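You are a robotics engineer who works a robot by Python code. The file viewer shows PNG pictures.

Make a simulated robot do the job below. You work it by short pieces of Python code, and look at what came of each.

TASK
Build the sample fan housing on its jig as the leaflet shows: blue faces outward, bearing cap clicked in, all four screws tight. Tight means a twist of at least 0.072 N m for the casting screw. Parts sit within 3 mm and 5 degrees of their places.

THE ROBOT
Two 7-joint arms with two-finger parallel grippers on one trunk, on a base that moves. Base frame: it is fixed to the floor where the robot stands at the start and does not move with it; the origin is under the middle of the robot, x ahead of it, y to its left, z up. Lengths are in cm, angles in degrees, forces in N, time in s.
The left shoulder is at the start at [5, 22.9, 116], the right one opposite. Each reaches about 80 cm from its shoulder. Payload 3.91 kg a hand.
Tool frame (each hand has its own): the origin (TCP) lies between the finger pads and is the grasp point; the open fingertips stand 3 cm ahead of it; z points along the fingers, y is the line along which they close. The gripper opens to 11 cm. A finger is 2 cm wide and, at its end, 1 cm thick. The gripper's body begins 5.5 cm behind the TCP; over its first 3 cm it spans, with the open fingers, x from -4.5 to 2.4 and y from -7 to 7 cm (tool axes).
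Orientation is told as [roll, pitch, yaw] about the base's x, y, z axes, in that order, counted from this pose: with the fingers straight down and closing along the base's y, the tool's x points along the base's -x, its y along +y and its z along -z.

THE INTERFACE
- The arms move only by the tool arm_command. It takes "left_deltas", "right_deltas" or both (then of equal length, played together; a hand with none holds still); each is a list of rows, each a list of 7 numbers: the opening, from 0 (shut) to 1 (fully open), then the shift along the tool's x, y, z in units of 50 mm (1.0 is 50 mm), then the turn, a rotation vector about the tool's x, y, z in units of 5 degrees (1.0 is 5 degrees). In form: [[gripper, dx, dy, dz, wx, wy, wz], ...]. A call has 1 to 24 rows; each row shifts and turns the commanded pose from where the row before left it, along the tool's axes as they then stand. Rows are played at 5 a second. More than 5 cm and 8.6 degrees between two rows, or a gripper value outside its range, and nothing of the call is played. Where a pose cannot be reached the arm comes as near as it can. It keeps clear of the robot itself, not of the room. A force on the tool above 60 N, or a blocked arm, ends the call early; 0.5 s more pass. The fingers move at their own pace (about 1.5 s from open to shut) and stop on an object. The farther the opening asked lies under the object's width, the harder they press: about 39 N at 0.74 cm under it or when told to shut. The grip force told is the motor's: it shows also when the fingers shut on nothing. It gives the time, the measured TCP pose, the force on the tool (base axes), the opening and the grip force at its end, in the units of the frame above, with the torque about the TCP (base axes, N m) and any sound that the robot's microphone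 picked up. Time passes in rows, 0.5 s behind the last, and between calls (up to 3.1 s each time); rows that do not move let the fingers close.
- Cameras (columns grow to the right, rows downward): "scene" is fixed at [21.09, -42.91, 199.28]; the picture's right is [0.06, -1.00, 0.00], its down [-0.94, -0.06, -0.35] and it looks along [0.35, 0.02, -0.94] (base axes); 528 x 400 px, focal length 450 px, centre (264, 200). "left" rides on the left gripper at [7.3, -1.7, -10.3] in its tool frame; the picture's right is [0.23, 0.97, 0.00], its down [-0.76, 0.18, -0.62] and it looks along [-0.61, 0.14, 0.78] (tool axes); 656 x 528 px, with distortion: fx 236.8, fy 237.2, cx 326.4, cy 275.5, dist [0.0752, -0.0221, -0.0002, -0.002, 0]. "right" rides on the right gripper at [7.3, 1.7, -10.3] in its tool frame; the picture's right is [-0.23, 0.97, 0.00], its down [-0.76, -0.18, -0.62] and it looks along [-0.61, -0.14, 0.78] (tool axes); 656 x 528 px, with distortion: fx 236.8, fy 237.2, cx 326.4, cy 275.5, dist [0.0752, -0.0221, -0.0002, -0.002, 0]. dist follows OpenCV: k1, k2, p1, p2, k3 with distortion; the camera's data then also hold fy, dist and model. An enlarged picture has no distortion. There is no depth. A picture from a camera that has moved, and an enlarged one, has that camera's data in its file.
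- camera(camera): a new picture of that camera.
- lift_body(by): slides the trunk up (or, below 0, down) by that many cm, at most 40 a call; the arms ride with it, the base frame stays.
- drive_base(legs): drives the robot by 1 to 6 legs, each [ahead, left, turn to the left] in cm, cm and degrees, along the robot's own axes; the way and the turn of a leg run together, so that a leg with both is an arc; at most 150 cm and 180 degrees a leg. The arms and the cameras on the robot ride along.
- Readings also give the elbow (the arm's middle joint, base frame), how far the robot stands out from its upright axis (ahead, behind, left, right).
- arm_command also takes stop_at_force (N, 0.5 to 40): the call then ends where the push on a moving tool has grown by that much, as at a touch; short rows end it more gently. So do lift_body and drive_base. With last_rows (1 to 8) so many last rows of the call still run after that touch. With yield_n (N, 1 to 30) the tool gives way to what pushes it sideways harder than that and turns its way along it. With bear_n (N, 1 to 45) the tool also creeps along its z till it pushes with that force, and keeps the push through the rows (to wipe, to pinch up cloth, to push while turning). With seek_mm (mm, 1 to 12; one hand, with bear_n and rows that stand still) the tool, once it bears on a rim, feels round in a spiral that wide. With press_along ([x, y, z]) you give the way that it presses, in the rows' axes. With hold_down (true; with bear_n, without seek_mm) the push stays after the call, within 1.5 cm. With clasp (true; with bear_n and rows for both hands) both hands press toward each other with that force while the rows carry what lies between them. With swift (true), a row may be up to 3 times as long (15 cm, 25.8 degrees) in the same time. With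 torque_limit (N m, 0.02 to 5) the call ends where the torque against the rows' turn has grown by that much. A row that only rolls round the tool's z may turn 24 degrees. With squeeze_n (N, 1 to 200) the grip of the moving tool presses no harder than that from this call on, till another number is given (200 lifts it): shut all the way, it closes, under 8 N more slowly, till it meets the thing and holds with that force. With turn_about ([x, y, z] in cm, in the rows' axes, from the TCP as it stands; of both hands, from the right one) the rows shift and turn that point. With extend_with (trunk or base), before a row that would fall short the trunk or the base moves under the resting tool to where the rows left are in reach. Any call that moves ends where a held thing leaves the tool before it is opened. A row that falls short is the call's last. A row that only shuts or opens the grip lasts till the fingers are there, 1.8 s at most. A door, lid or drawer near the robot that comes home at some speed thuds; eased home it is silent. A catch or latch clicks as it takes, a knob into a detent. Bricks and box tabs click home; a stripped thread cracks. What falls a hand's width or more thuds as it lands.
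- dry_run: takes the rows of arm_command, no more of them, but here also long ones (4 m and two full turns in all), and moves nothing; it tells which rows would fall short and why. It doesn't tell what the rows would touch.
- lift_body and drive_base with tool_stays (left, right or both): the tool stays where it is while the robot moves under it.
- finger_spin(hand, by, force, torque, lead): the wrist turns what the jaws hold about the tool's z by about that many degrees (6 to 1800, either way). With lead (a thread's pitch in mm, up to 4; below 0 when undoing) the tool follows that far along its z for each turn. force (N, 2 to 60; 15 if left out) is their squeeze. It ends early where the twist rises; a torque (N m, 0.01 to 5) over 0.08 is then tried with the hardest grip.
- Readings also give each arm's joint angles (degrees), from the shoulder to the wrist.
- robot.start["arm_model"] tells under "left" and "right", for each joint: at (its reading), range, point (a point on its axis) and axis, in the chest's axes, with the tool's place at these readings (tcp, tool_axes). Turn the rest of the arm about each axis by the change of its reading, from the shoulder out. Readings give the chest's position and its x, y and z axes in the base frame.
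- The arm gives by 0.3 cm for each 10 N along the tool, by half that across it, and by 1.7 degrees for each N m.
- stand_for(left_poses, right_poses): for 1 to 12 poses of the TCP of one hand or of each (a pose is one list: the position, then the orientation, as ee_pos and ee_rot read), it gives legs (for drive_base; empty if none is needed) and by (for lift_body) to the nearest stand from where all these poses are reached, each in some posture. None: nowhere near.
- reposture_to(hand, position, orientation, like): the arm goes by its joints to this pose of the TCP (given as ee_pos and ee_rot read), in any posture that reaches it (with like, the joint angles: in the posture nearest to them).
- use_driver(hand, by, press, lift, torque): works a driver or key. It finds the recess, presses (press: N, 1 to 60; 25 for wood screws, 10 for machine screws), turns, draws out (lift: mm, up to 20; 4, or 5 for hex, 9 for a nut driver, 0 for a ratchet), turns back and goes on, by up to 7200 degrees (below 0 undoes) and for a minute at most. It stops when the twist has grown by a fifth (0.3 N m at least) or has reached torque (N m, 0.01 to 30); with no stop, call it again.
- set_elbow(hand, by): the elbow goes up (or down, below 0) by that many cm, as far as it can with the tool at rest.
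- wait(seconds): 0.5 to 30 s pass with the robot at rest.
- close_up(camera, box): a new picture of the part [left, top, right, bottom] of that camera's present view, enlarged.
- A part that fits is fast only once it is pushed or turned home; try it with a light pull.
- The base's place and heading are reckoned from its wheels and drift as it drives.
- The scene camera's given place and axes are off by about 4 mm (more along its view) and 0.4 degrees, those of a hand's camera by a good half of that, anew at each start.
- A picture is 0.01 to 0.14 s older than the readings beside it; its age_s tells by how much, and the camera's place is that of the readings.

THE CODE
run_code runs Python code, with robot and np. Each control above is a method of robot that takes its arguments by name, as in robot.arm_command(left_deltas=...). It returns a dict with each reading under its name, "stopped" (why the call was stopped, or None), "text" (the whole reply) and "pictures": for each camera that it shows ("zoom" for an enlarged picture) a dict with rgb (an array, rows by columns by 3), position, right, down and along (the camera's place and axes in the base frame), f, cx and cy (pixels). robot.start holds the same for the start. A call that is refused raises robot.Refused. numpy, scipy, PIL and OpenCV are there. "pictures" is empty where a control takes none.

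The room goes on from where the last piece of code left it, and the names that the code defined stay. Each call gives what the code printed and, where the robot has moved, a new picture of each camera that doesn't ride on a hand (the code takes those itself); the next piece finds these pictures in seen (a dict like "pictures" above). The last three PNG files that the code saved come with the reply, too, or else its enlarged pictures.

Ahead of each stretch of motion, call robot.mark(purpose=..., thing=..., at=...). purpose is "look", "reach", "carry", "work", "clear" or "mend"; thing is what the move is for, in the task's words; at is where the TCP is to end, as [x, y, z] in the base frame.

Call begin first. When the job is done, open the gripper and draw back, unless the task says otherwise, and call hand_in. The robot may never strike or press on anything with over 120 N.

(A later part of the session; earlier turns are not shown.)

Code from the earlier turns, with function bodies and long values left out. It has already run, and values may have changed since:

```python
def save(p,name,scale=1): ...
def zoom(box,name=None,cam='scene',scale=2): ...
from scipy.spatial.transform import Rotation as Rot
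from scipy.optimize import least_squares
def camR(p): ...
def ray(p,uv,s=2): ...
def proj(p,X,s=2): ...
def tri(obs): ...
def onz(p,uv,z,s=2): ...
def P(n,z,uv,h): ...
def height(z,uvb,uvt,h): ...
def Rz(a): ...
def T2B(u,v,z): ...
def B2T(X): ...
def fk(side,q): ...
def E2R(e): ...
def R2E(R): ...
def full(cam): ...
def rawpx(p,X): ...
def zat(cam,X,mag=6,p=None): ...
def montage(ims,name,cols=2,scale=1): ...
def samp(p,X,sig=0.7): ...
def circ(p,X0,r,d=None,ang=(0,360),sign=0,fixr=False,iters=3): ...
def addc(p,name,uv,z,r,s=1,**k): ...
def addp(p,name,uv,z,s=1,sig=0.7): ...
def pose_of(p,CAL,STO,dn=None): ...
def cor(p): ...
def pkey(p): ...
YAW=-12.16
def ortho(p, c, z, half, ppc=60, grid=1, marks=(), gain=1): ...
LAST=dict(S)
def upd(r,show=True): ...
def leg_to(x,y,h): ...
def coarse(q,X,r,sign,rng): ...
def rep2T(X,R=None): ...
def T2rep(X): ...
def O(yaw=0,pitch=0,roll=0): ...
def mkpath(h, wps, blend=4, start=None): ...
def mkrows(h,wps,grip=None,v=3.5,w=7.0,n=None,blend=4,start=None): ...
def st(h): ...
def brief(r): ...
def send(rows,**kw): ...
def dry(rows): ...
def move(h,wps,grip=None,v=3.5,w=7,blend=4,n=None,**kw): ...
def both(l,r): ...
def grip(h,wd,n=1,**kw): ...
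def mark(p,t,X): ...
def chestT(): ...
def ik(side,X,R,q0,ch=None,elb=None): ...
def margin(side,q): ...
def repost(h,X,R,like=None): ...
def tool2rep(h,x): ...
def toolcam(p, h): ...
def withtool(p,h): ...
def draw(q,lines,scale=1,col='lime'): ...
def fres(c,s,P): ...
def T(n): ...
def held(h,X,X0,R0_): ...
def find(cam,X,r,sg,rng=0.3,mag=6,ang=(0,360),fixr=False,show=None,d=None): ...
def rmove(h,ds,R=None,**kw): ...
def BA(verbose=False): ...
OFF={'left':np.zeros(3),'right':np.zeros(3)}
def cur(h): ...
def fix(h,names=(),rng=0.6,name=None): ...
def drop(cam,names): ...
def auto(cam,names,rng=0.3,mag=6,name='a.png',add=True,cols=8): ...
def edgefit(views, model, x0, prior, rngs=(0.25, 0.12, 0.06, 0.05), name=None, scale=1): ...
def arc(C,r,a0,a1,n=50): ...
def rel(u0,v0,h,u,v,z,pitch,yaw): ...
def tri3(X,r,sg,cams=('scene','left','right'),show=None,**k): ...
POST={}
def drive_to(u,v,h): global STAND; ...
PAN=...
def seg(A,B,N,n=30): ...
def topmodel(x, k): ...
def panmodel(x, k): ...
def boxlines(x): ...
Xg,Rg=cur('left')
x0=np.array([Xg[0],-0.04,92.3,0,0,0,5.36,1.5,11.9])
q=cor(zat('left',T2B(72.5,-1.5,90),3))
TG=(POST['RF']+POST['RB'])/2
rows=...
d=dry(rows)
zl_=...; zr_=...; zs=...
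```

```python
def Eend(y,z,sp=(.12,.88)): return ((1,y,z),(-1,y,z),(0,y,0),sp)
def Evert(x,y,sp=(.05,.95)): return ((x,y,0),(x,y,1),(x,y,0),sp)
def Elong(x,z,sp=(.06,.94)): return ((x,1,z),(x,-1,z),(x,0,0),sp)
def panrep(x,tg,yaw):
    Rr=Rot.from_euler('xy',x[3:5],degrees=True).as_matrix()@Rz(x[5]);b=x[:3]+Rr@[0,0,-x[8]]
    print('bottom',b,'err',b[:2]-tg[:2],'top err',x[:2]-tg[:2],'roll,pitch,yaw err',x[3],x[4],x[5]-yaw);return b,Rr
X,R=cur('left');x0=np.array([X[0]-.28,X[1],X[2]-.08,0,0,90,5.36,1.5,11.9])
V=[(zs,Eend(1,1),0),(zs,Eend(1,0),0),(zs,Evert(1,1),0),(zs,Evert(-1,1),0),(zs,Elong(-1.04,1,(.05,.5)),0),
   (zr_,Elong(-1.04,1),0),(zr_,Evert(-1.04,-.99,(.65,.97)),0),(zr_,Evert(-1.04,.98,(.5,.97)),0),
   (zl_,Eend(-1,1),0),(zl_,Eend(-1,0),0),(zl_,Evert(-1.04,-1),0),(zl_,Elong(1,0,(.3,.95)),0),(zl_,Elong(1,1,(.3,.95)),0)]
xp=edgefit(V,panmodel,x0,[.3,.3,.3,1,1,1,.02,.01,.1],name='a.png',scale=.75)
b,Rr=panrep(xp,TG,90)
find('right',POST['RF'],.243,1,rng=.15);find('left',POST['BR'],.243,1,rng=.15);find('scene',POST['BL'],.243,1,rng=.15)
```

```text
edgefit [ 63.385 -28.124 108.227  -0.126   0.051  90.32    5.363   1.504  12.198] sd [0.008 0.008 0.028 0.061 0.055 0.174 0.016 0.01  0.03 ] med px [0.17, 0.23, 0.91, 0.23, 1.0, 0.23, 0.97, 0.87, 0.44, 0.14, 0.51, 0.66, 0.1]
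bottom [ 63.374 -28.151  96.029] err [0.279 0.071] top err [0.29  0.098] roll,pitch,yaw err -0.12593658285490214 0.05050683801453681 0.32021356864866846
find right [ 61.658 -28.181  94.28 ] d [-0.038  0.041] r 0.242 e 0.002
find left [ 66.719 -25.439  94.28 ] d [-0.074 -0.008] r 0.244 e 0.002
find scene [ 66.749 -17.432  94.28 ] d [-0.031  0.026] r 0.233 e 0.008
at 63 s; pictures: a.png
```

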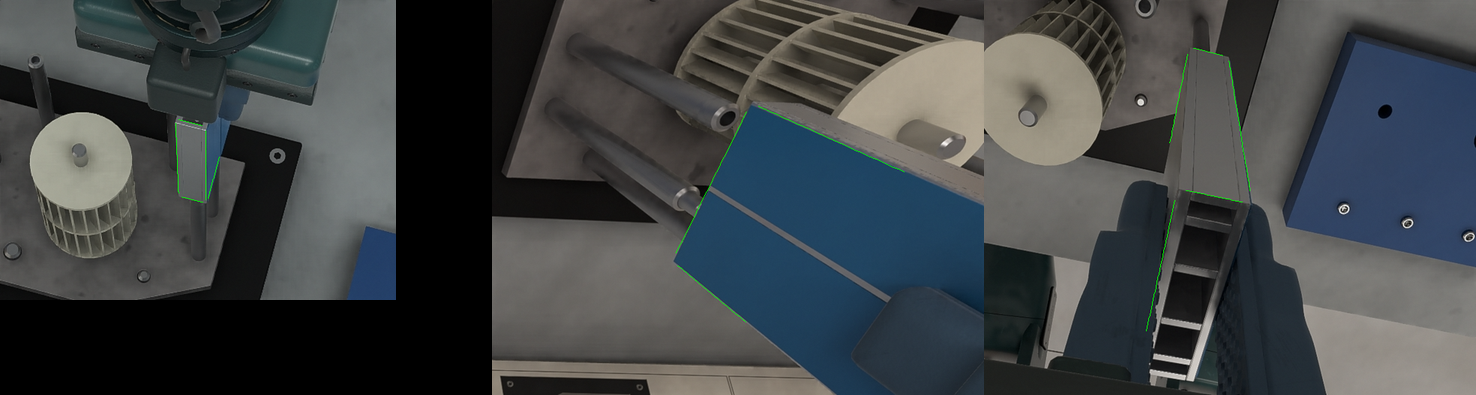

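```python
for k in POST: POST[k]=POST[k]+[-.035,.025,0]
TG=(POST['RF']+POST['RB'])/2
X0,R0_=cur('left')
r=rmove('left',[(-.31,-.04,-.5),(-.31,-.04,-1.35)],v=0.4,stop_at_force=3)
fix('left',['jFR','jFL','s0'],0.6);fix('right',['jNR','jFR','s0','s3','lLF'],0.4)
zs=cor(zat('scene',T2B(TG[0],TG[1],97),6));zr_=cor(zat('right',T2B(TG[0],TG[1],97),4));zl_=cor(zat('left',T2B(TG[0]+1.2,TG[1],103.7),3))
def VS(): return [(zs,Eend(1,1),0),(zs,Eend(1,0),0),(zs,Evert(1,1),0),(zs,Evert(-1,1),0),(zs,Elong(-1.04,1,(.05,.5)),0),
   (zr_,Elong(-1.04,1),0),(zr_,Evert(-1.04,-.99,(.65,.97)),0),(zr_,Evert(-1.04,.98,(.5,.97)),0),
   (zl_,Eend(-1,1),0),(zl_,Eend(-1,0),0),(zl_,Evert(-1.04,-1),0),(zl_,Elong(1,0,(.3,.95)),0),(zl_,Elong(1,1,(.3,.95)),0)]
x0=xp.copy();x0[:3]=held('left',xp[:3],X0,R0_);x0[8]=12.05
xp=edgefit(VS(),panmodel,x0,[.3,.3,.3,1,1,1,.02,.01,.05],name='a.png',scale=.6);b,Rr=panrep(xp,TG,90)
```

```text
> left joints allow a turn about the tool's z of: [250.0, -130.0]
left T [ 63.602 -28.294 106.439] [  -0.1      0.2   -179.878] F [ 0.426  0.399 -2.   ] M [ 0.01   0.002 -0.03 ] w 1.58 gf 23.2 q [113.2, 9.7, -100.1, 92.1, -67.5, 83.7, 79.2]
left jFR [-0.134  0.157] r 0.477 e 0.004 sc 1.00 
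left jFL [-0.115  0.114] r 0.477 e 0.003 sc 1.00 
left s0 [-0.118  0.17 ] r 0.364 e 0.005 sc 1.00 
fix left n 3 cost 0.9 off [ 0.108 -0.152  0.057] rot [ 0.    -0.057  0.04 ] -> [ 63.494 -28.109 106.407] [  -0.112    0.256 -179.838]
right jNR [0.04  0.164] r 0.482 e 0.004 sc 1.00 
right jFR [0.114 0.173] r 0.484 e 0.004 sc 1.00 
right s0 [0.043 0.112] r 0.365 e 0.002 sc 1.00 
right s3 [0.047 0.047] r 0.366 e 0.002 sc 1.00 
right lLF [ 0.133 -0.009] r 0.321 e 0.007 sc 1.00 
fix right n 5 cost 0.8 off [-0.019 -0.071 -0.187] rot [-0.023  0.054 -0.014] -> [ 62.537 -46.753 109.793] [-0.32   0.056 15.308]
edgefit [ 63.223 -28.077 106.872  -0.333   0.132  90.289   5.391   1.522  12.153] sd [0.008 0.011 0.029 0.071 0.059 0.167 0.016 0.011 0.031] med px [0.36, 0.21, 0.44, 0.08, 0.44, 0.25, 1.19, 0.79, 0.41, 0.17, 0.52, 1.83, 0.11]
bottom [ 63.195 -28.147  94.719] err [0.135 0.049] top err [0.163 0.12 ] roll,pitch,yaw err -0.3325403726378511 0.1322266344450724 0.28910323951078
at 64 s; pictures: scene, a.png
```

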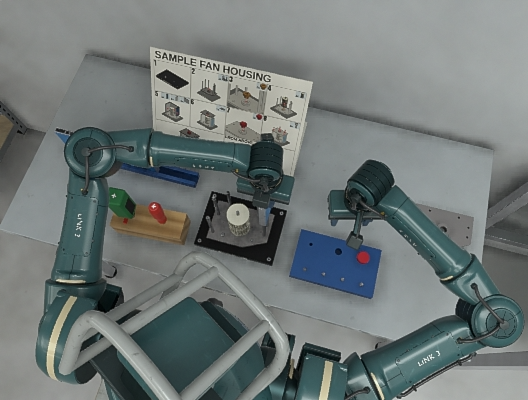

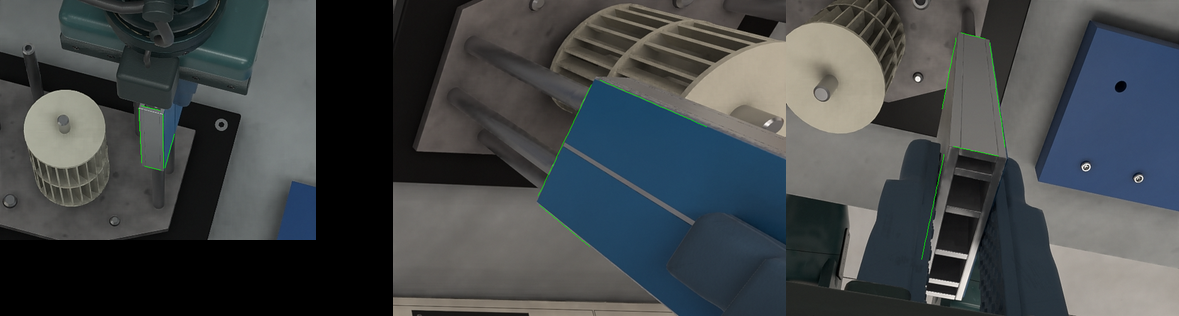

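```python
r=rmove('left',[(-.11,-.05,-.3),(-.11,-.07,-12.5)],v=0.58,blend=.1,stop_at_force=8)
fix('left',['jFR','jFL','s0'],0.6)
montage([full('left'),zat('right',T2B(TG[0],TG[1],87),3.5)],'a.png')
```

```text
> left joints allow a turn about the tool's z of: [250.0, -90.0]
left T [ 63.389 -28.193  94.297] [  -0.2      0.1   -179.778] F [0.592 1.048 4.2  ] M [0.051 0.144 0.02 ] w 1.58 gf 23.9 q [103.1, 7.6, -110.0, 94.3, -77.9, 71.3, 82.5]
left jFR [-0.135  0.294] r 0.477 e 0.003 sc 1.00 
left jFL [-0.136  0.246] r 0.477 e 0.003 sc 1.00 
left s0 [-0.055  0.334] r 0.361 e 0.005 sc 0.94 
fix left n 3 cost 1.7 off [ 0.136 -0.25   0.078] rot [-0.105  0.024 -0.018] -> [ 63.417 -28.291  94.318] [  -0.092    0.098 -179.796]
at 70 s; pictures: scene, a.png
```

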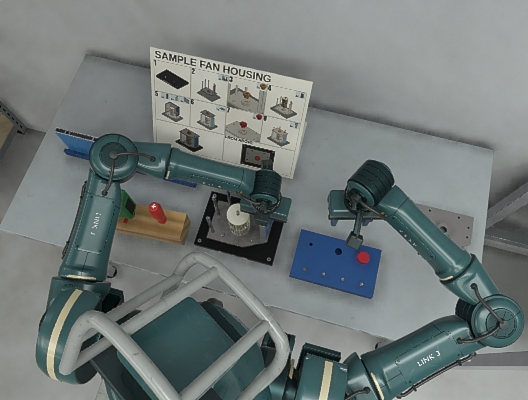

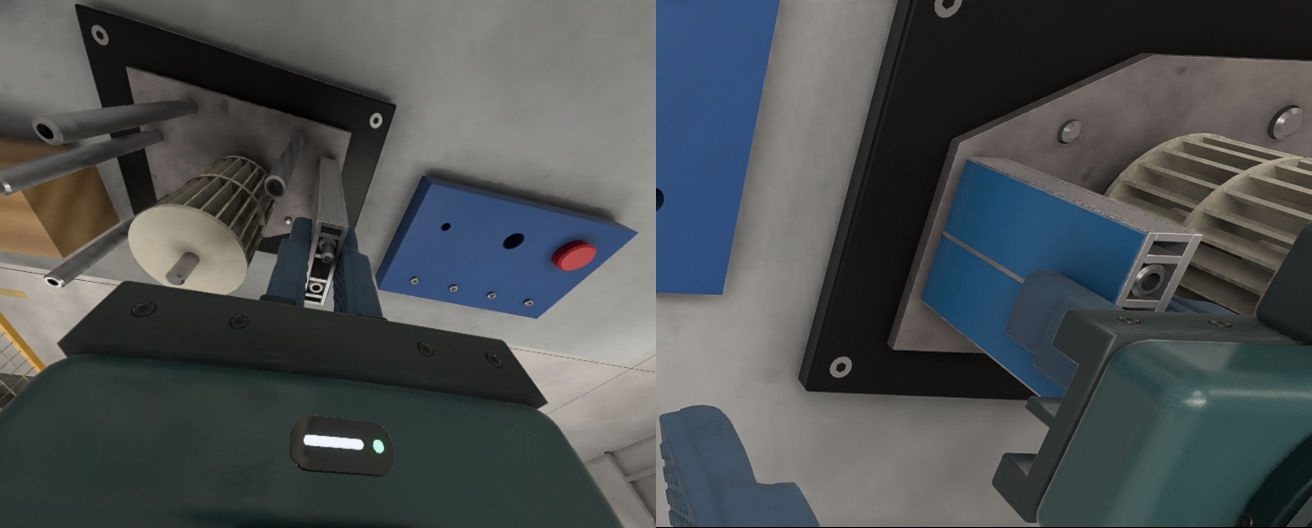

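```python
X,R=cur('left');mark('clear','short side panel',X+[0,0,7]);r=grip('left',3.2)
X,R=cur('left');OJ=OFF['left'].copy();ORK=np.array([-.22,-.3,.08])
c=np.array(PAN['M']['c']);t=c-ORK+OFF['left']
mark('reach','middle side panel',c)
rows={'left':mkrows('left',[(X+[0,0,4.5],R),(X+[0,0,8.5],None),((70,-12,103),None),(t+[0,0,10],O(90)),(t+[0,0,4.2],O(90))],v=3.2,blend=4)}
d=dry(rows)
def rackcheck(k):
    P_=PAN[k];OFF['left']=np.zeros(3);c=np.array(P_['c'])-ORK;X,R=cur('left')
    q=cor(zat('left',T2B(c[0],c[1]-P_['L']/2+3,c[2]),2.6))
    x0=np.array([*c,0,0,0,P_['L'],1.5,12.0]);sp=(.05,.95) if k!='L' else (.45,.95)
    x=edgefit([(q,Eend(-1,0),0),(q,Elong(1,0,sp),0),(q,Elong(-1,0,sp),0)]+([(q,Eend(1,0),0)] if k!='L' else []),panmodel,x0,[.3,.3,.05,.01,.01,1,.02,.01,.01],name='a.png',rngs=(.15,.08,.05))
    print('panel - tcp',x[:3]-X);return x[:3]-X
if 'every row' in d['text']:
    send(rows);dd=rackcheck('M')
```

```text
> left_mean force: [0.25, 0.2, 0.07]
  > right_mean force: [0.09, -0.08, -0.14]
  > left joints allow a turn about the tool's z of: [250.0, -90.0]
left T [ 63.417 -28.291  94.328] [  -0.2      0.2   -179.778] F [ 0.14  -0.174 -0.4  ] M [-0.025 -0.026 -0.02 ] w 3.18 gf 0.2 q [103.1, 7.6, -110.0, 94.4, -78.0, 71.3, 82.6]
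dry: every row is in reach
  > left joints allow a turn about the tool's z of: [110.0, -230.0]
left T [72.875 10.561 96.108] [ 0.1    0.1   89.922] F [ 0.573 -0.286 -0.5  ] M [ 0.014 -0.017  0.05 ] w 3.18 gf 0.1 q [99.4, 57.4, -105.6, 86.0, -84.3, 82.8, -62.6]
edgefit [72.629 10.755 92.218 -0.     0.    -0.06   8.191  1.517 12.   ] sd [0.018 0.079 0.15  0.03  0.03  0.168 0.088 0.021 0.03 ] med px [0.08, 0.21, 0.11, 0.07]
panel - tcp [-0.11  -0.057 -3.812]
at 75 s; pictures: scene, a.png
```

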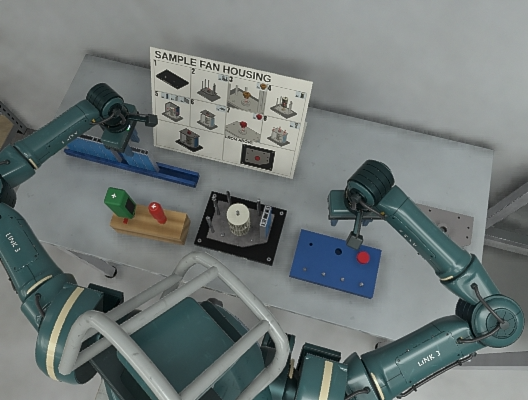

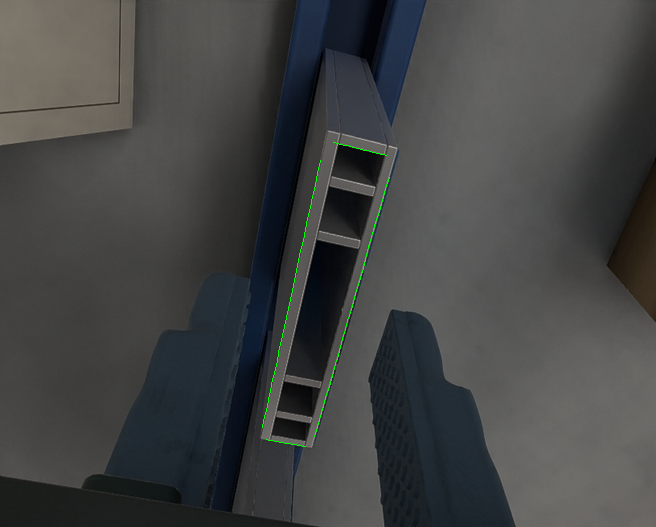

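```python
r=rmove('left',[(-.13,-.15,-1.0),(-.13,-.15,-3.8)],v=1.3)
r=grip('left',0,squeeze_n=38)
OFF['left']=np.array([.1,-.2,.08]);Xg,Rg=cur('left');TG=(POST['LF']+POST['LB'])/2
mark('carry','middle side panel',(TG[0],TG[1],94.3))
rows={'left':mkrows('left',[(Xg+[0,0,5],O(90)),(Xg+[0,0,13],O(90)),((Xg[0],Xg[1]-1,110),None),((69,-9,110),None),((TG[0],TG[1],109.8),O(0)),((TG[0],TG[1],108.1),O(0))],v=3.0,blend=5)}
d=dry(rows)
if 'every row' in d['text'] and 1.3<LAST['left_width']<1.8:
    send(rows);pl=full('left');pr=full('right')
    fix('left',['jNL','jNR','jFR','s0'],0.6);fix('right',['jNR','jFR','s0','s3','lLF'],0.4)
    zs=cor(zat('scene',T2B(TG[0],TG[1],99),6));zr_=cor(zat('right',T2B(TG[0],TG[1],99),5));zl_=cor(zat('left',T2B(TG[0]-2.5,TG[1],105.5),2.3))
    montage([pl,zs,zr_,zl_],'a.png')
```

```text
> left joints allow a turn about the tool's z of: [110.0, -230.0]
left T [72.469 10.54  92.05 ] [ 0.1    0.1   89.922] F [ 0.719  0.462 -0.4  ] M [-0.01  -0.002  0.02 ] w 3.18 gf 0.1 q [95.1, 57.1, -106.5, 86.0, -86.2, 78.1, -62.0]
  > left_mean force: [0.25, -0.05, 0.49]
  > right_mean force: [0.18, 0.0, -0.3]
  > left joints allow a turn about the tool's z of: [110.0, -230.0]
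left T [72.481 10.532 92.07 ] [ 0.1    0.1   89.922] F [-0.272 -0.161  0.6  ] M [0.029 0.006 0.02 ] w 1.56 gf 39.1 q [95.1, 57.0, -106.5, 86.0, -86.2, 78.1, -62.0]
dry: every row is in reach
  > left joints allow a turn about the tool's z of: [70.0, -300.0]
left T [ 61.661 -14.53  108.25 ] [-0.3    0.     0.122] F [ 0.587  0.126 -2.   ] M [-0.002  0.01   0.   ] w 1.56 gf 38.9 q [108.9, 35.7, -91.2, 110.8, -72.1, 93.4, -104.5]
left jNL [0.011 0.025] r 0.476 e 0.004 sc 1.00 
left jNR [0.046 0.119] r 0.477 e 0.004 sc 1.00 
left jFR [-0.038  0.128] r 0.479 e 0.017 sc 0.31 BAD
left s0 [0.055 0.176] r 0.360 e 0.005 sc 0.88 
fix left n 3 cost 0.9 off [-0.018 -0.047  0.175] rot [-0.013  0.018 -0.085] -> [ 61.544 -14.376 108.345] [-0.317  0.015  0.037]
right jNR [0.039 0.162] r 0.482 e 0.004 sc 1.00 
right jFR [0.116 0.172] r 0.483 e 0.007 sc 1.00 
right s0 [0.044 0.113] r 0.366 e 0.003 sc 1.00 
right s3 [0.047 0.043] r 0.365 e 0.003 sc 1.00 
right lLF [ 0.14  -0.015] r 0.323 e 0.008 sc 1.00 
fix right n 5 cost 0.8 off [-0.018 -0.076 -0.192] rot [-0.01   0.056 -0.016] -> [ 62.555 -46.744 109.788] [-0.307  0.056 15.305]
at 81 s; pictures: scene, a.png
```

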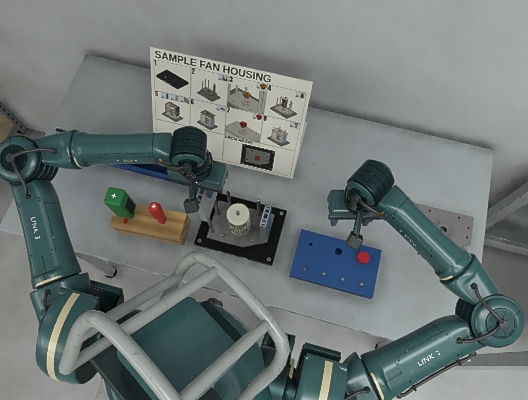

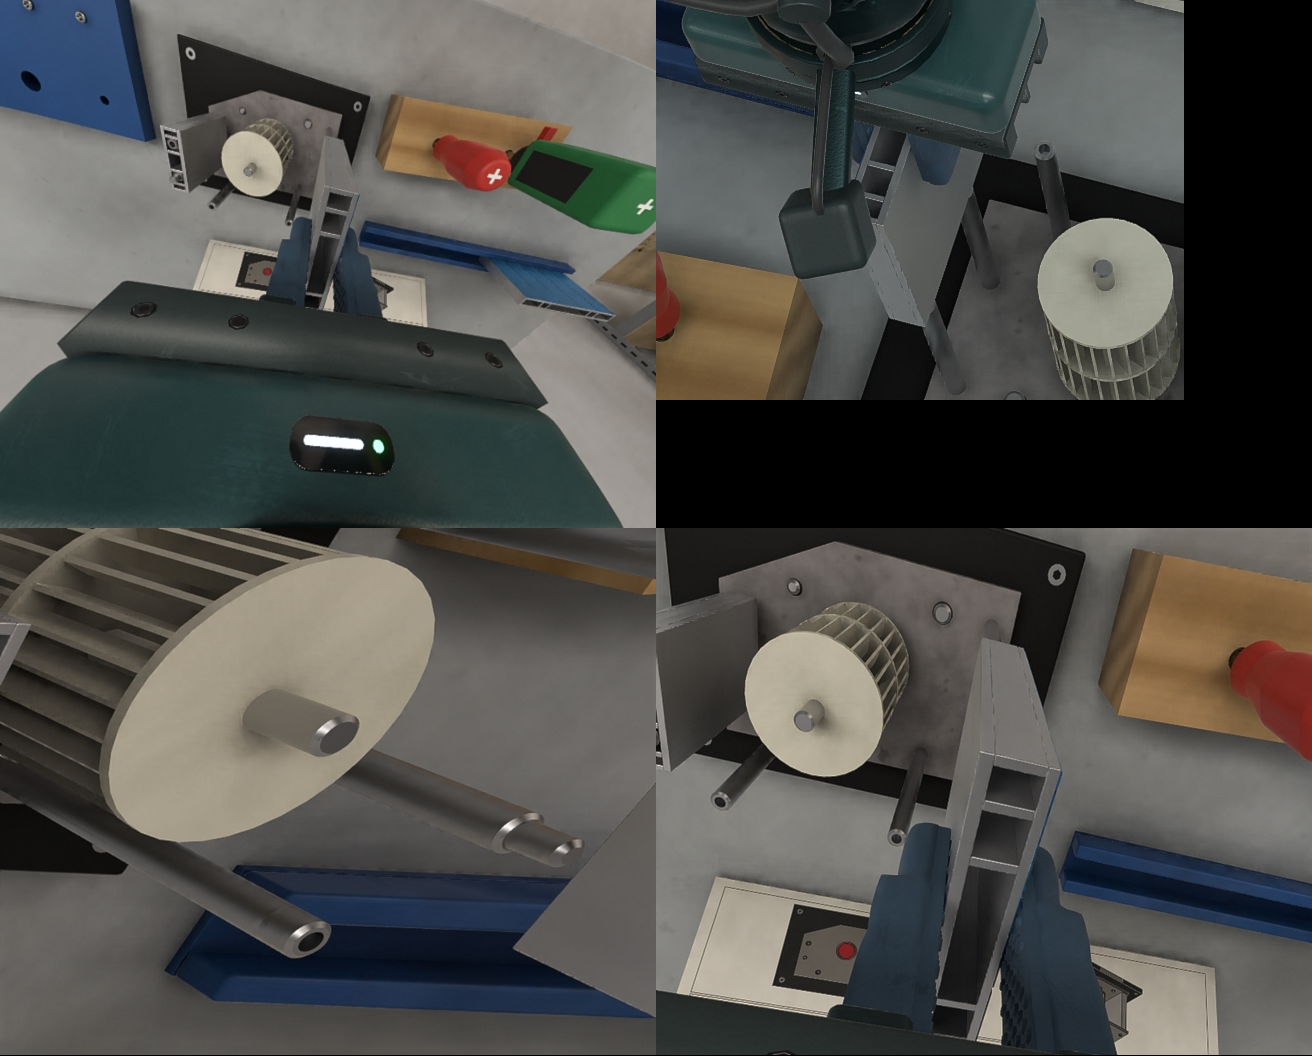

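```python
def VM(): return [(zs,Eend(-1,1),0),(zs,Evert(1,-1),0),(zs,Evert(-1,-1,(.55,.95)),0),(zs,Elong(1,1),0),(zs,Evert(1,1,(.7,.95)),0),(zs,Elong(1,0,(.4,.95)),0),
   (zr_,Elong(1,1,(.02,.5)),0),(zr_,Evert(1,1,(.85,.99)),0),
   (zl_,Eend(-1,1),0),(zl_,Evert(-1.04,-1),0),(zl_,Elong(1,0,(.3,.95)),0),(zl_,Elong(1,1,(.3,.95)),0),(zl_,((1,-.952,0),(-1,-.952,0),(0,-1,0),(.22,.78)),1)]
X,R=cur('left');x0=np.array([X[0]+.1,X[1],X[2]+.15,0,0,-90,8.36,1.5,12.05])
xp=edgefit(VM(),panmodel,x0,[.3,.3,.3,1,1,1,.02,.01,.05],name='a.png',scale=.7);b,Rr=panrep(xp,TG,-90)
tri3(POST['BL'],.243,1,rng=.15);print(POST['BL'])
tri3(POST['LB']+[0,0,1],.19,0,('right','right'),rng=0) if False else None
Y,_=find('right',POST['LB']+[0,0,1.0],.19,0,rng=0,d=.1);print(POST['LB'])
```

```text
edgefit [ 61.608 -14.491 108.453  -0.543  -0.234 -90.126   8.5     1.219  11.973] sd [0.032 0.019 0.104 0.114 0.171 0.183 0.012 0.018 0.112] med px [0.2, 0.61, 0.32, 0.78, 0.83, 0.17, 1.12, 0.09, 0.25, 0.21, 0.24, 1.02, 0.1]
bottom [ 61.657 -14.605  96.48 ] err [0.097 0.032] top err [0.048 0.145] roll,pitch,yaw err -0.5431838168757174 -0.23428296147200606 -0.12624469437429298
tri [ 66.737 -17.448  94.341] [0.011 0.01  0.008]
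[ 66.745 -17.433  94.28 ]
find right [ 64.168 -14.611  95.28 ] d [0.007 0.02 ] r 0.308 e 0.013
[ 64.161 -14.632  94.28 ]
at 81 s; pictures: a.png
```

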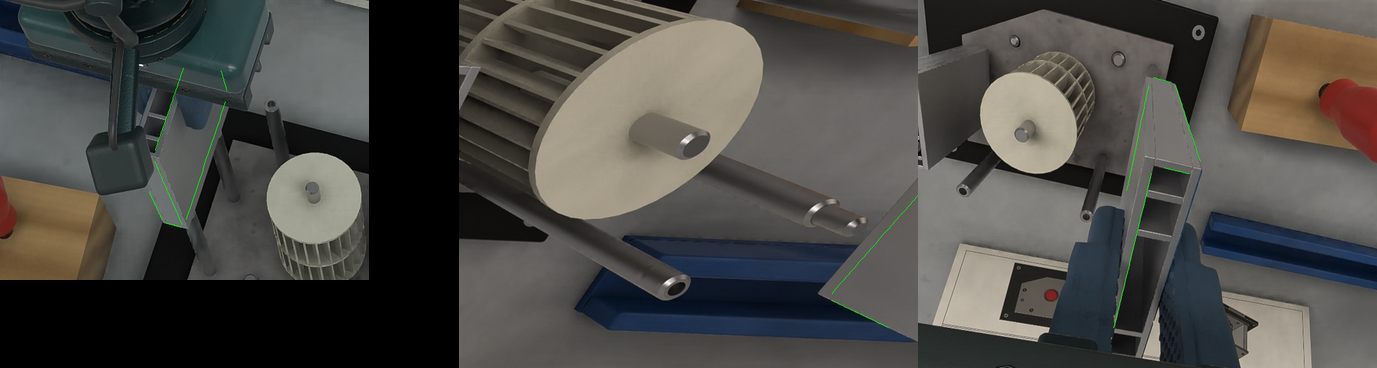

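```python
def pancorner(x,c): return panmodel(x,(c,(0,0,.5),(1,0,0),(0,1)))[0][0]
def panfit(V,C,x0,name='a.png',rngs=(.07,.04,.04),scale=.7):
    dims=np.array(x0[6:]);x=np.array(x0[:6])
    if C:
        f=lambda y:np.concatenate([(proj(q,T2B(*pancorner(np.r_[y,dims],c)),1)-uv)/1.0 for q,c,uv in C]+[(y-x0[:6])/[.3,.3,.3,1,1,.5]])
        s=least_squares(f,x);x=s.x;print('corners',x,np.abs(s.fun).max())
    x=edgefit(V,lambda y,k:panmodel(np.r_[y,dims],k),x,[.3,.3,.3,1,1,1],rngs=rngs,name=name,scale=scale);return np.r_[x,dims]
def VM(): return [(zs,Eend(-1,1),0),(zs,Evert(1,-1),0),(zs,Evert(-1,-1,(.55,.95)),0),(zs,Elong(1,1,(.15,.95)),0),
   (zr_,Elong(1,1,(.02,.5)),0),(zr_,Evert(1,1,(.85,.99)),0),
   (zl_,Eend(-1,1),0),(zl_,Evert(-1.04,-1),0),(zl_,Elong(1,0,(.3,.95)),0),(zl_,Elong(1,1,(.3,.95)),0),(zl_,((1,-.952,0),(-1,-.952,0),(0,-1,0),(.22,.78)),1)]
x0[8]=12.0
xp=panfit(VM(),[(zs,(1,-1,1),(267,325)),(zs,(-1,-1,1),(233,318)),(zr_,(1,1,1),(514,421)),(zl_,(1,-1,1),(327,110)),(zl_,(-1,-1,1),(367,120)),(zl_,(1,-1,0),(325,223)),(zl_,(-1,-1,0),(403,242))],x0)
b,Rr=panrep(xp,TG,-90)
```

```text
corners [ 61.601 -14.601 108.311  -0.193  -0.266 -89.885] 1.315767792260658
edgefit [ 61.584 -14.611 108.331  -0.506  -0.239 -90.102] sd [0.007 0.016 0.015 0.082 0.045 0.18 ] med px [0.33, 0.47, 0.6, 0.17, 0.16, 0.63, 0.53, 0.28, 0.84, 0.12, 0.14]
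bottom [ 61.634 -14.717  96.332] err [ 0.073 -0.08 ] top err [0.023 0.026] roll,pitch,yaw err -0.5058309287457138 -0.23864523028641604 -0.10220572624329805
at 81 s; pictures: a.png
```

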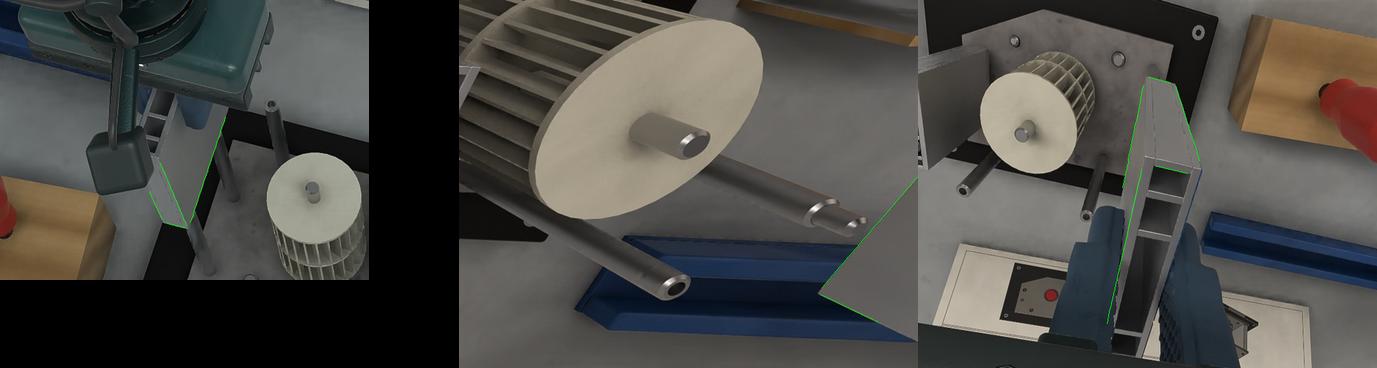

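```python
X,R=cur('left');Rn=Rot.from_euler('xy',[.2,.15],degrees=True).as_matrix()@R
r=move('left',[(X+[-.04,.02,-.9],Rn),(X+[-.03,0,-14.15],Rn)],v=0.65,blend=.1,stop_at_force=8)
fix('left',['jNL','jNR'],0.6)
montage([full('left'),zat('scene',T2B(TG[0],TG[1],87),6)],'a.png')
```

```text
> left joints allow a turn about the tool's z of: [70.0, -270.0]
left T [ 61.491 -14.418  94.355] [0.1   0.    0.222] F [ 1.115 -3.749  0.6  ] M [-0.079  0.034  0.01 ] w 1.56 gf 38.6 q [96.1, 35.5, -102.4, 114.5, -89.1, 80.0, -101.6]
left jNL [-0.148  0.136] r 0.477 e 0.003 sc 1.00 
left jNR [-0.149  0.234] r 0.474 e 0.003 sc 1.00 
fix left n 2 cost 0.7 off [ 0.136 -0.149  0.111] rot [-0.032 -0.013  0.003] -> [ 61.645 -14.521  94.291] [ 0.072 -0.019  0.224]
at 87 s; pictures: scene, a.png
```

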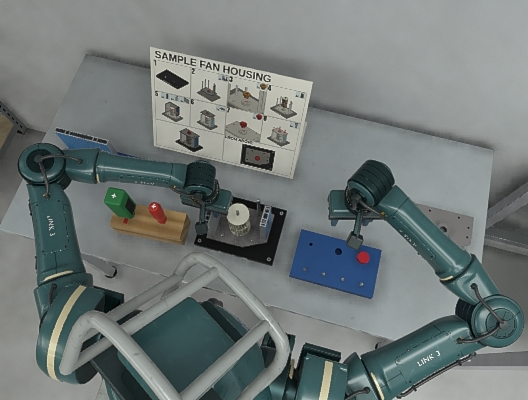

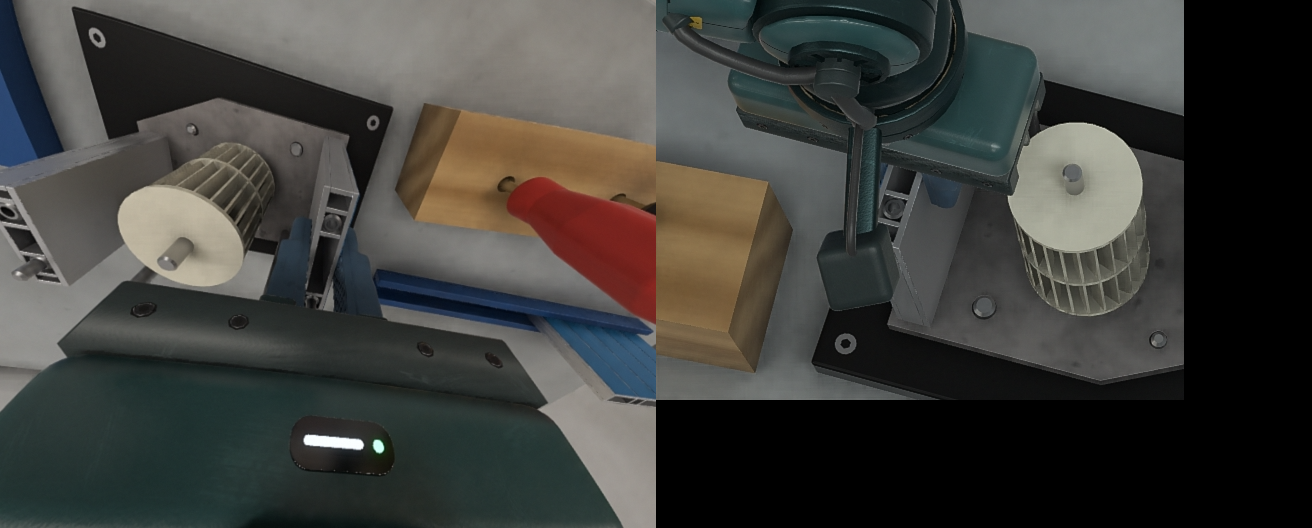

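```python
X,R=cur('left');mark('clear','middle side panel',X+[0,0,7]);r=grip('left',3.2)
X,R=cur('left');ORK=np.array([-.12,-.25,.08])
c=np.array(PAN['L']['c'])+[0,-3.5,.5];t=c-ORK+OFF['left']
mark('reach','long back panel',c)
rows={'left':mkrows('left',[(X+[0,0,4.5],R),(X+[0,0,8.5],None),((72,-4,103),None),(t+[0,0,9.5],O(90)),(t+[0,0,3.9],O(90))],v=3.2,blend=4)}
d=dry(rows)
if 'every row' in d['text']:
    send(rows);dd=rackcheck('L')
```

```text
> left_mean force: [-0.1, -0.19, -0.85]
  > right_mean force: [-0.25, -0.11, 0.16]
  > left joints allow a turn about the tool's z of: [70.0, -270.0]
left T [ 61.645 -14.521  94.291] [ 0.072 -0.019  0.224] F [-0.209 -0.454 -0.1  ] M [ 0.004 -0.02  -0.01 ] w 3.16 gf 0.1 q [96.1, 35.5, -102.3, 114.4, -89.1, 80.1, -101.6]
dry: every row is in reach
  > left joints allow a turn about the tool's z of: [90.0, -250.0]
left T [72.792 21.949 96.621] [ 0.1    0.    90.022] F [ 0.314 -0.035 -0.1  ] M [ 0.    0.   -0.01] w 3.16 gf 0.0 q [98.0, 63.0, -103.2, 71.9, -84.6, 85.5, -81.8]
edgefit [72.71  25.631 92.241 -0.     0.    -0.095 15.1    1.519 12.   ] sd [0.022 0.049 0.168 0.03  0.03  0.163 0.06  0.022 0.03 ] med px [0.08, 0.14, 0.12]
panel - tcp [ 0.054  3.534 -4.269]
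at 92 s; pictures: scene, a.png
```

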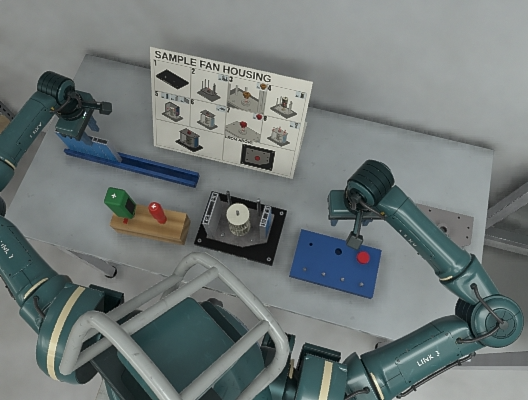

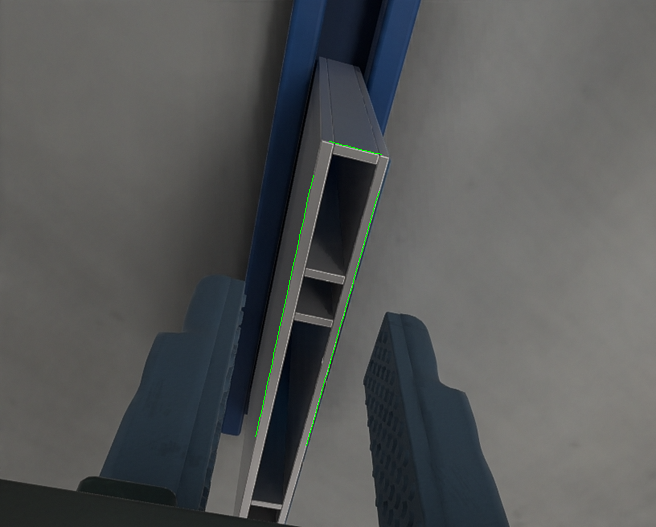

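```python
r=rmove('left',[(.08,0,-1.0),(.08,0,-3.7)],v=1.3)
r=grip('left',0,squeeze_n=200)
OFF['left']=np.array([.1,-.2,.08]);Xg,Rg=cur('left');TG=(POST['BL']+POST['BR'])/2
mark('carry','long back panel',(TG[0],TG[1]+3.53,94.8))
rows={'left':mkrows('left',[(Xg+[0,0,5],O(90)),(Xg+[0,0,11],O(95)),((73.5,18,111),O(125)),((73.5,4,111),O(180)),((72,-9,111),O(240)),((TG[0],TG[1]+3.53,110.5),O(270)),((TG[0],TG[1]+3.53,108.4),O(270))],v=3.0,w=8.0,blend=5)}
print(len(rows['left']));d=dry(rows)
d2=dry({'left':rows['left']+[[0,0,0,.7,0,0,0]]*4})
if 'every row' in d2['text'] and 1.3<LAST['left_width']<1.8:
    send(rows);pl=full('left');pr=full('right')
    fix('left',['jNL','jFL','jFR'],0.6);fix('right',['jNR','jFR','s0','s3','lLF'],0.4)
    zs=cor(zat('scene',T2B(TG[0],TG[1],99),5.2));zr_=cor(zat('right',T2B(TG[0],TG[1]-4,97),3.6));zl_=cor(zat('left',T2B(TG[0],TG[1]+6,105.5),2.3))
    montage([pl,zs,zr_,zl_],'a.png')
```

```text
> left joints allow a turn about the tool's z of: [90.0, -250.0]
left T [72.756 22.109 92.62 ] [ 0.     0.    90.022] F [-0.753 -0.776 -0.5  ] M [0.008 0.012 0.04 ] w 3.16 gf 0.0 q [95.1, 62.4, -106.1, 71.4, -84.0, 79.9, -81.9]
  > left_mean force: [-0.07, -0.09, -0.21]
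  > right_mean force: [0.06, -0.01, 0.11]
  > left joints allow a turn about the tool's z of: [90.0, -250.0]
left T [72.746 22.106 92.61 ] [ 0.1    0.    90.022] F [ 0.573 -0.286 -0.1  ] M [-0.026  0.025  0.02 ] w 1.58 gf 39.7 q [95.1, 62.4, -106.1, 71.4, -83.9, 79.9, -81.9]
28
dry: every row is in reach
dry: every row is in reach
  > left joints allow a turn about the tool's z of: [190.0, -150.0]
  > left joints allow a turn about the tool's z of: [330.0, -40.0]
left T [ 66.468 -17.981 108.35 ] [ -0.2    -0.1   -90.278] F [ 0.161 -0.272 -2.5  ] M [0.141 0.01  0.   ] w 1.58 gf 39.2 q [119.7, 24.6, -107.4, 96.3, -63.5, 83.6, 155.7]
left jNL [-0.072  0.156] r 0.479 e 0.005 sc 1.00 
left jFL [-0.086  0.155] r 0.480 e 0.004 sc 1.00 
left jFR [-0.595 -0.528] r 0.451 e 0.018 sc 0.20 BAD
fix left n 2 cost 0.3 off [ 0.075 -0.139  0.04 ] rot [-0.032 -0.009  0.004] -> [ 66.443 -17.921 108.31 ] [ -0.184  -0.13  -90.274]
right jNR [0.041 0.153] r 0.481 e 0.003 sc 1.00 
right jFR [0.117 0.164] r 0.482 e 0.005 sc 1.00 
right s0 [0.046 0.103] r 0.365 e 0.003 sc 1.00 
right s3 [0.049 0.04 ] r 0.367 e 0.003 sc 1.00 
right lLF [ 0.134 -0.017] r 0.323 e 0.007 sc 1.00 
fix right n 5 cost 0.9 off [-0.019 -0.063 -0.183] rot [-0.02   0.06  -0.013] -> [ 62.564 -46.73  109.797] [-0.317  0.061 15.309]
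at 101 s; pictures: scene, a.png
```

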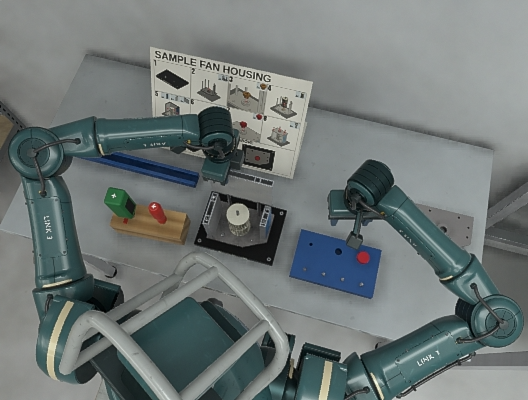

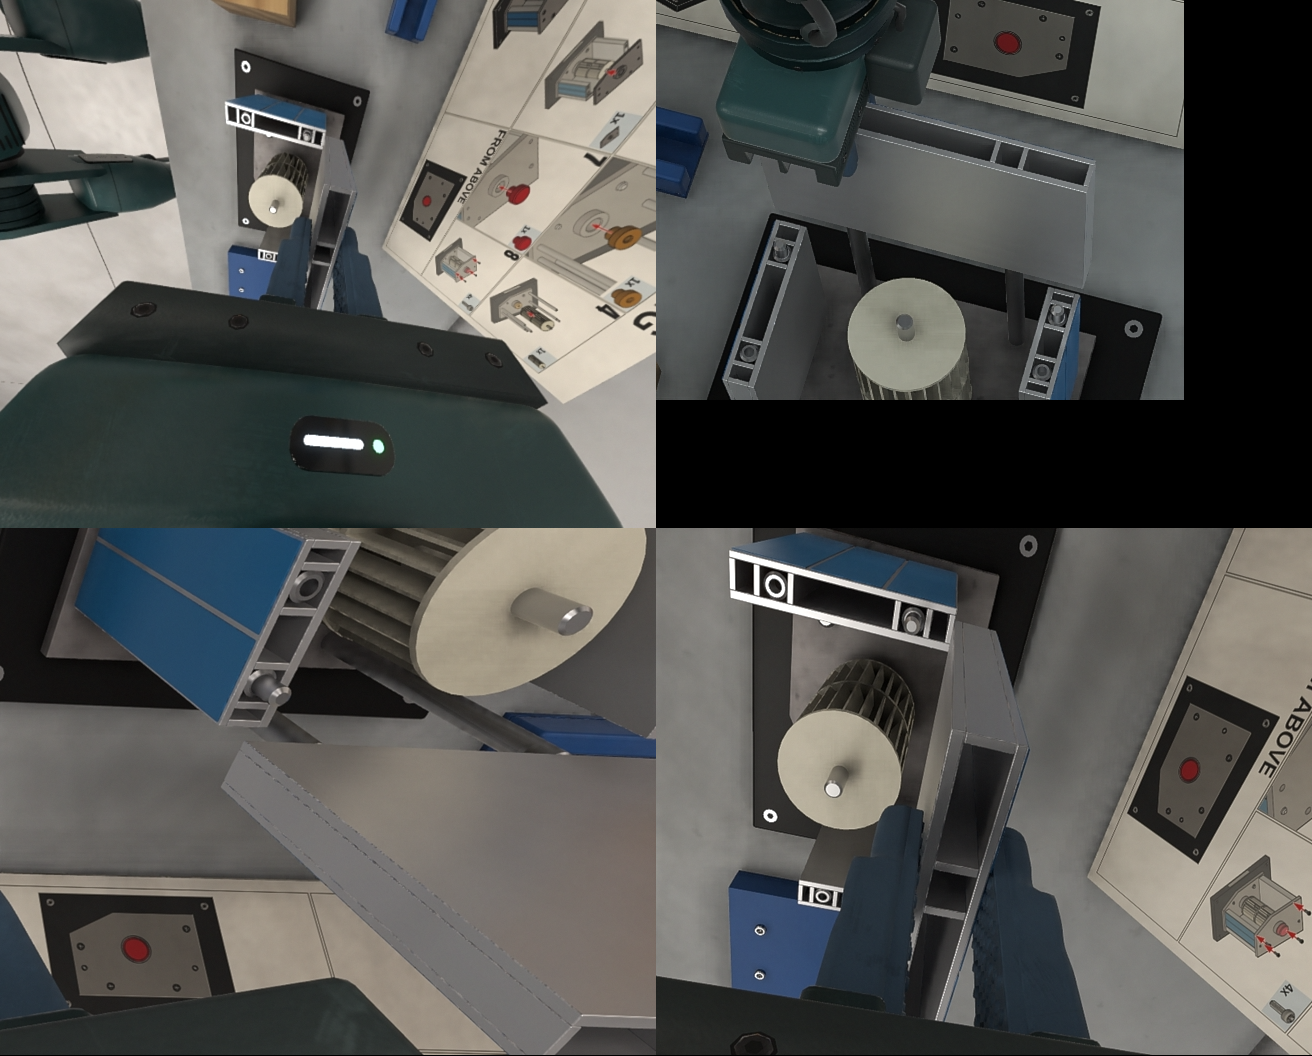

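```python
def VL(): return [(zs,Elong(1,1),0),(zs,Elong(-1,0,(.03,.5)),0),(zs,Elong(1,0,(.03,.55)),0),(zs,Eend(1,0),0),(zs,Evert(1,-1,(.65,.97)),0),
   (zr_,Elong(1,1,(.02,.3)),0),(zr_,Eend(1,1),0),(zr_,Evert(-1,1,(.1,.95)),0),
   (zl_,Eend(-1,1),0),(zl_,Evert(-1.04,-1),0),(zl_,Elong(1,0,(.6,.95)),0),(zl_,Elong(1,1,(.3,.95)),0)]
X,R=cur('left');x0=np.array([X[0],X[1]-3.53,X[2]-.4,0,0,180,15.1,1.5,12.0])
C=[(zs,(1,1,0),(433,192)),(zs,(-1,1,0),(440,160)),(zs,(1,1,1),(427,288)),(zs,(1,-1,1),(117,212)),(zr_,(1,1,1),(246,214)),(zr_,(-1,1,1),(221,258)),(zr_,(1,1,0),(582,488)),(zl_,(1,-1,1),(300,94)),(zl_,(-1,-1,1),(339,103)),(zl_,(1,-1,0),(295,202)),(zl_,(-1,-1,0),(372,221))]
xp=panfit(VL(),C,x0);b,Rr=panrep(xp,TG,180)
for n in ('LF','RF'):tri3(POST[n],.243,1,('scene','left') if n=='LF' else ('scene','left','right'),rng=.1);print(POST[n])
```

```text
corners [ 66.359 -21.55  108.016  -0.034   0.058 179.902] 3.442445716906235
edgefit [ 66.366 -21.562 107.979   0.081   0.065 179.949] sd [0.009 0.023 0.02  0.139 0.065 0.065] med px [0.2, 0.2, 0.96, 0.86, 0.2, 0.23, 0.13, 0.41, 0.13, 0.35, 0.56, 0.63]
bottom [ 66.353 -21.545  95.979] err [-0.399 -0.126] top err [-0.385 -0.143] roll,pitch,yaw err 0.08106409775658749 0.06453226184915795 -0.050829163978335146
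tri [ 58.956 -14.635  94.361] [0.005 0.005]
[ 58.961 -14.642  94.28 ]
tri [ 61.678 -28.191  94.343] [0.009 0.014 0.009]
[ 61.66  -28.196  94.28 ]
at 101 s; pictures: a.png
```

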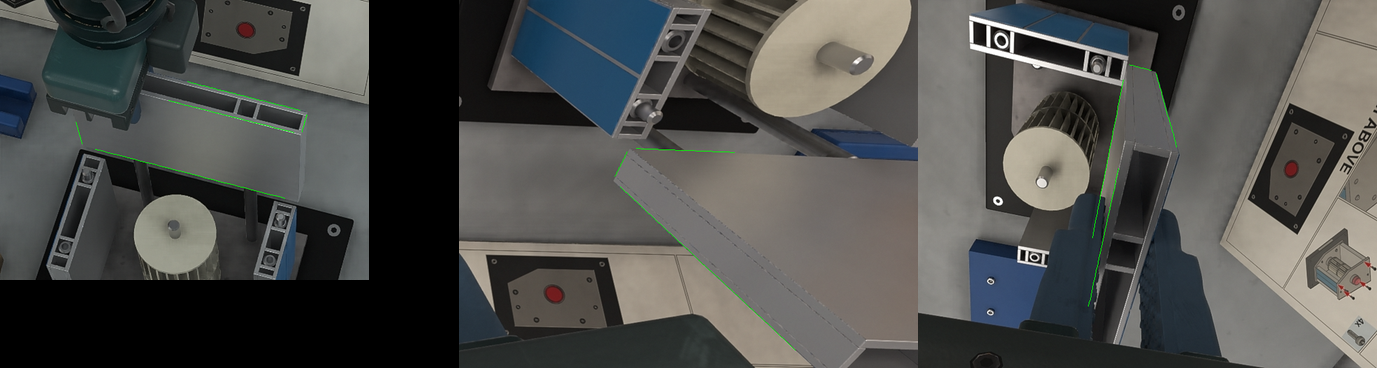

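```python
X0,R0_=cur('left')
r=rmove('left',[(.4,.13,-.5),(.4,.13,-1.2)],v=0.4,stop_at_force=3)
import io,contextlib
def qfix(h,names,rng=0.6):
    b=io.StringIO()
    with contextlib.redirect_stdout(b): fix(h,names,rng)
    print('\n'.join(l for l in b.getvalue().split('\n') if l.startswith('fix') or 'BAD' in l))
qfix('left',['jNL','jFL']);qfix('right',['jNR','jFR','s0','s3','lLF'],0.4)
zs=cor(zat('scene',T2B(TG[0],TG[1],99),5.2));zr_=cor(zat('right',T2B(TG[0],TG[1]-4,96),3.6));zl_=cor(zat('left',T2B(TG[0],TG[1]+6,104.3),2.3))
x0=xp.copy();x0[:3]=held('left',xp[:3],X0,R0_)
xp=panfit(VL(),None,x0,rngs=(.14,.07,.04,.04),scale=.6);b,Rr=panrep(xp,TG,180)
```

```text
> left joints allow a turn about the tool's z of: [330.0, -40.0]
left T [ 66.887 -17.602 107.39 ] [ -0.1    -0.1   -90.378] F [-0.859 -0.287 -3.3  ] M [ 0.133  0.049 -0.02 ] w 1.58 gf 38.8 q [118.6, 24.7, -108.1, 96.2, -64.6, 82.6, 155.2]
fix left n 2 cost 2.2 off [ 0.377 -0.159  0.121] rot [-0.046 -0.053  0.048] -> [ 67.189 -17.622 107.471] [ -0.038  -0.133 -90.331]
fix right n 5 cost 0.8 off [-0.023 -0.073 -0.179] rot [-0.017  0.065 -0.015] -> [ 62.553 -46.751 109.801] [-0.314  0.066 15.307]
edgefit [ 67.102 -21.146 107.037  -0.774  -0.138 179.34 ] sd [0.01  0.015 0.029 0.1   0.09  0.091] med px [0.96, 0.91, 1.11, 0.13, 0.98, 0.79, 0.87, 0.97, 0.15, 0.91, 0.28, 0.86]
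bottom [ 67.131 -21.308  95.038] err [0.379 0.111] top err [0.35  0.273] roll,pitch,yaw err -0.773703761582438 -0.13800213019089325 -0.6604000912209358
at 103 s; pictures: scene, a.png
```

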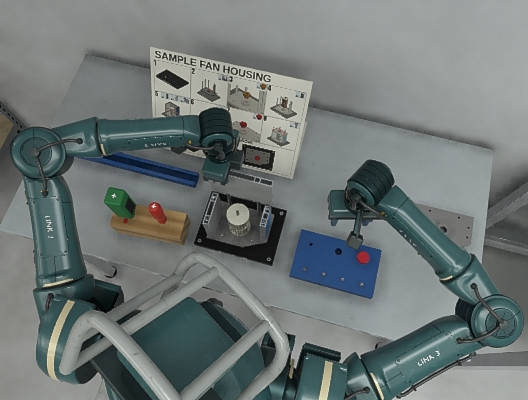

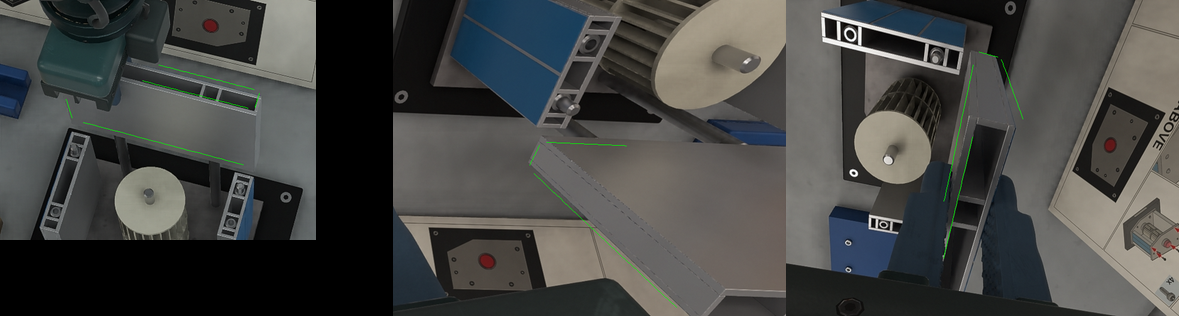

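```python
drop('left',['jNL','jFL']);fix('left',['jNL','jFL','jNR','s0'],0.6,name='b.png')
pf=full('left');print(pf['position'],tool2rep('left',[7.3,-1.7,-10.3]))
zs=cor(zat('scene',T2B(TG[0],TG[1],99),5.2));zr_=cor(zat('right',T2B(TG[0],TG[1]-4,96),3.6));zl_=cor(zat('left',T2B(TG[0],TG[1]+6,104.3),2.3))
x0=np.array([66.76,-21.42,106.9,0,0,180,15.1,1.5,12.0])
montage([draw(q,boxlines(x0)) for q in (zs,zr_,zl_)],'a.png',3,.85)
```

```text
left jNL [-0.37   0.191] r 0.478 e 0.003 sc 1.00 
left jFL [-0.412  0.178] r 0.477 e 0.003 sc 1.00 
left jNR [-0.397  0.245] r 0.478 e 0.006 sc 1.00 
left s0 [-0.402  0.246] r 0.366 e 0.008 sc 1.00 
fix left n 4 cost 3.0 off [ 0.371 -0.196  0.111] rot [ 0.031 -0.084  0.056] -> [ 67.183 -17.659 107.461] [ -0.025  -0.051 -90.322]
[ 61.56 -23.31 117.52] [ 61.646 -23.292 117.64 ]
at 103 s; pictures: b.png, a.png
```

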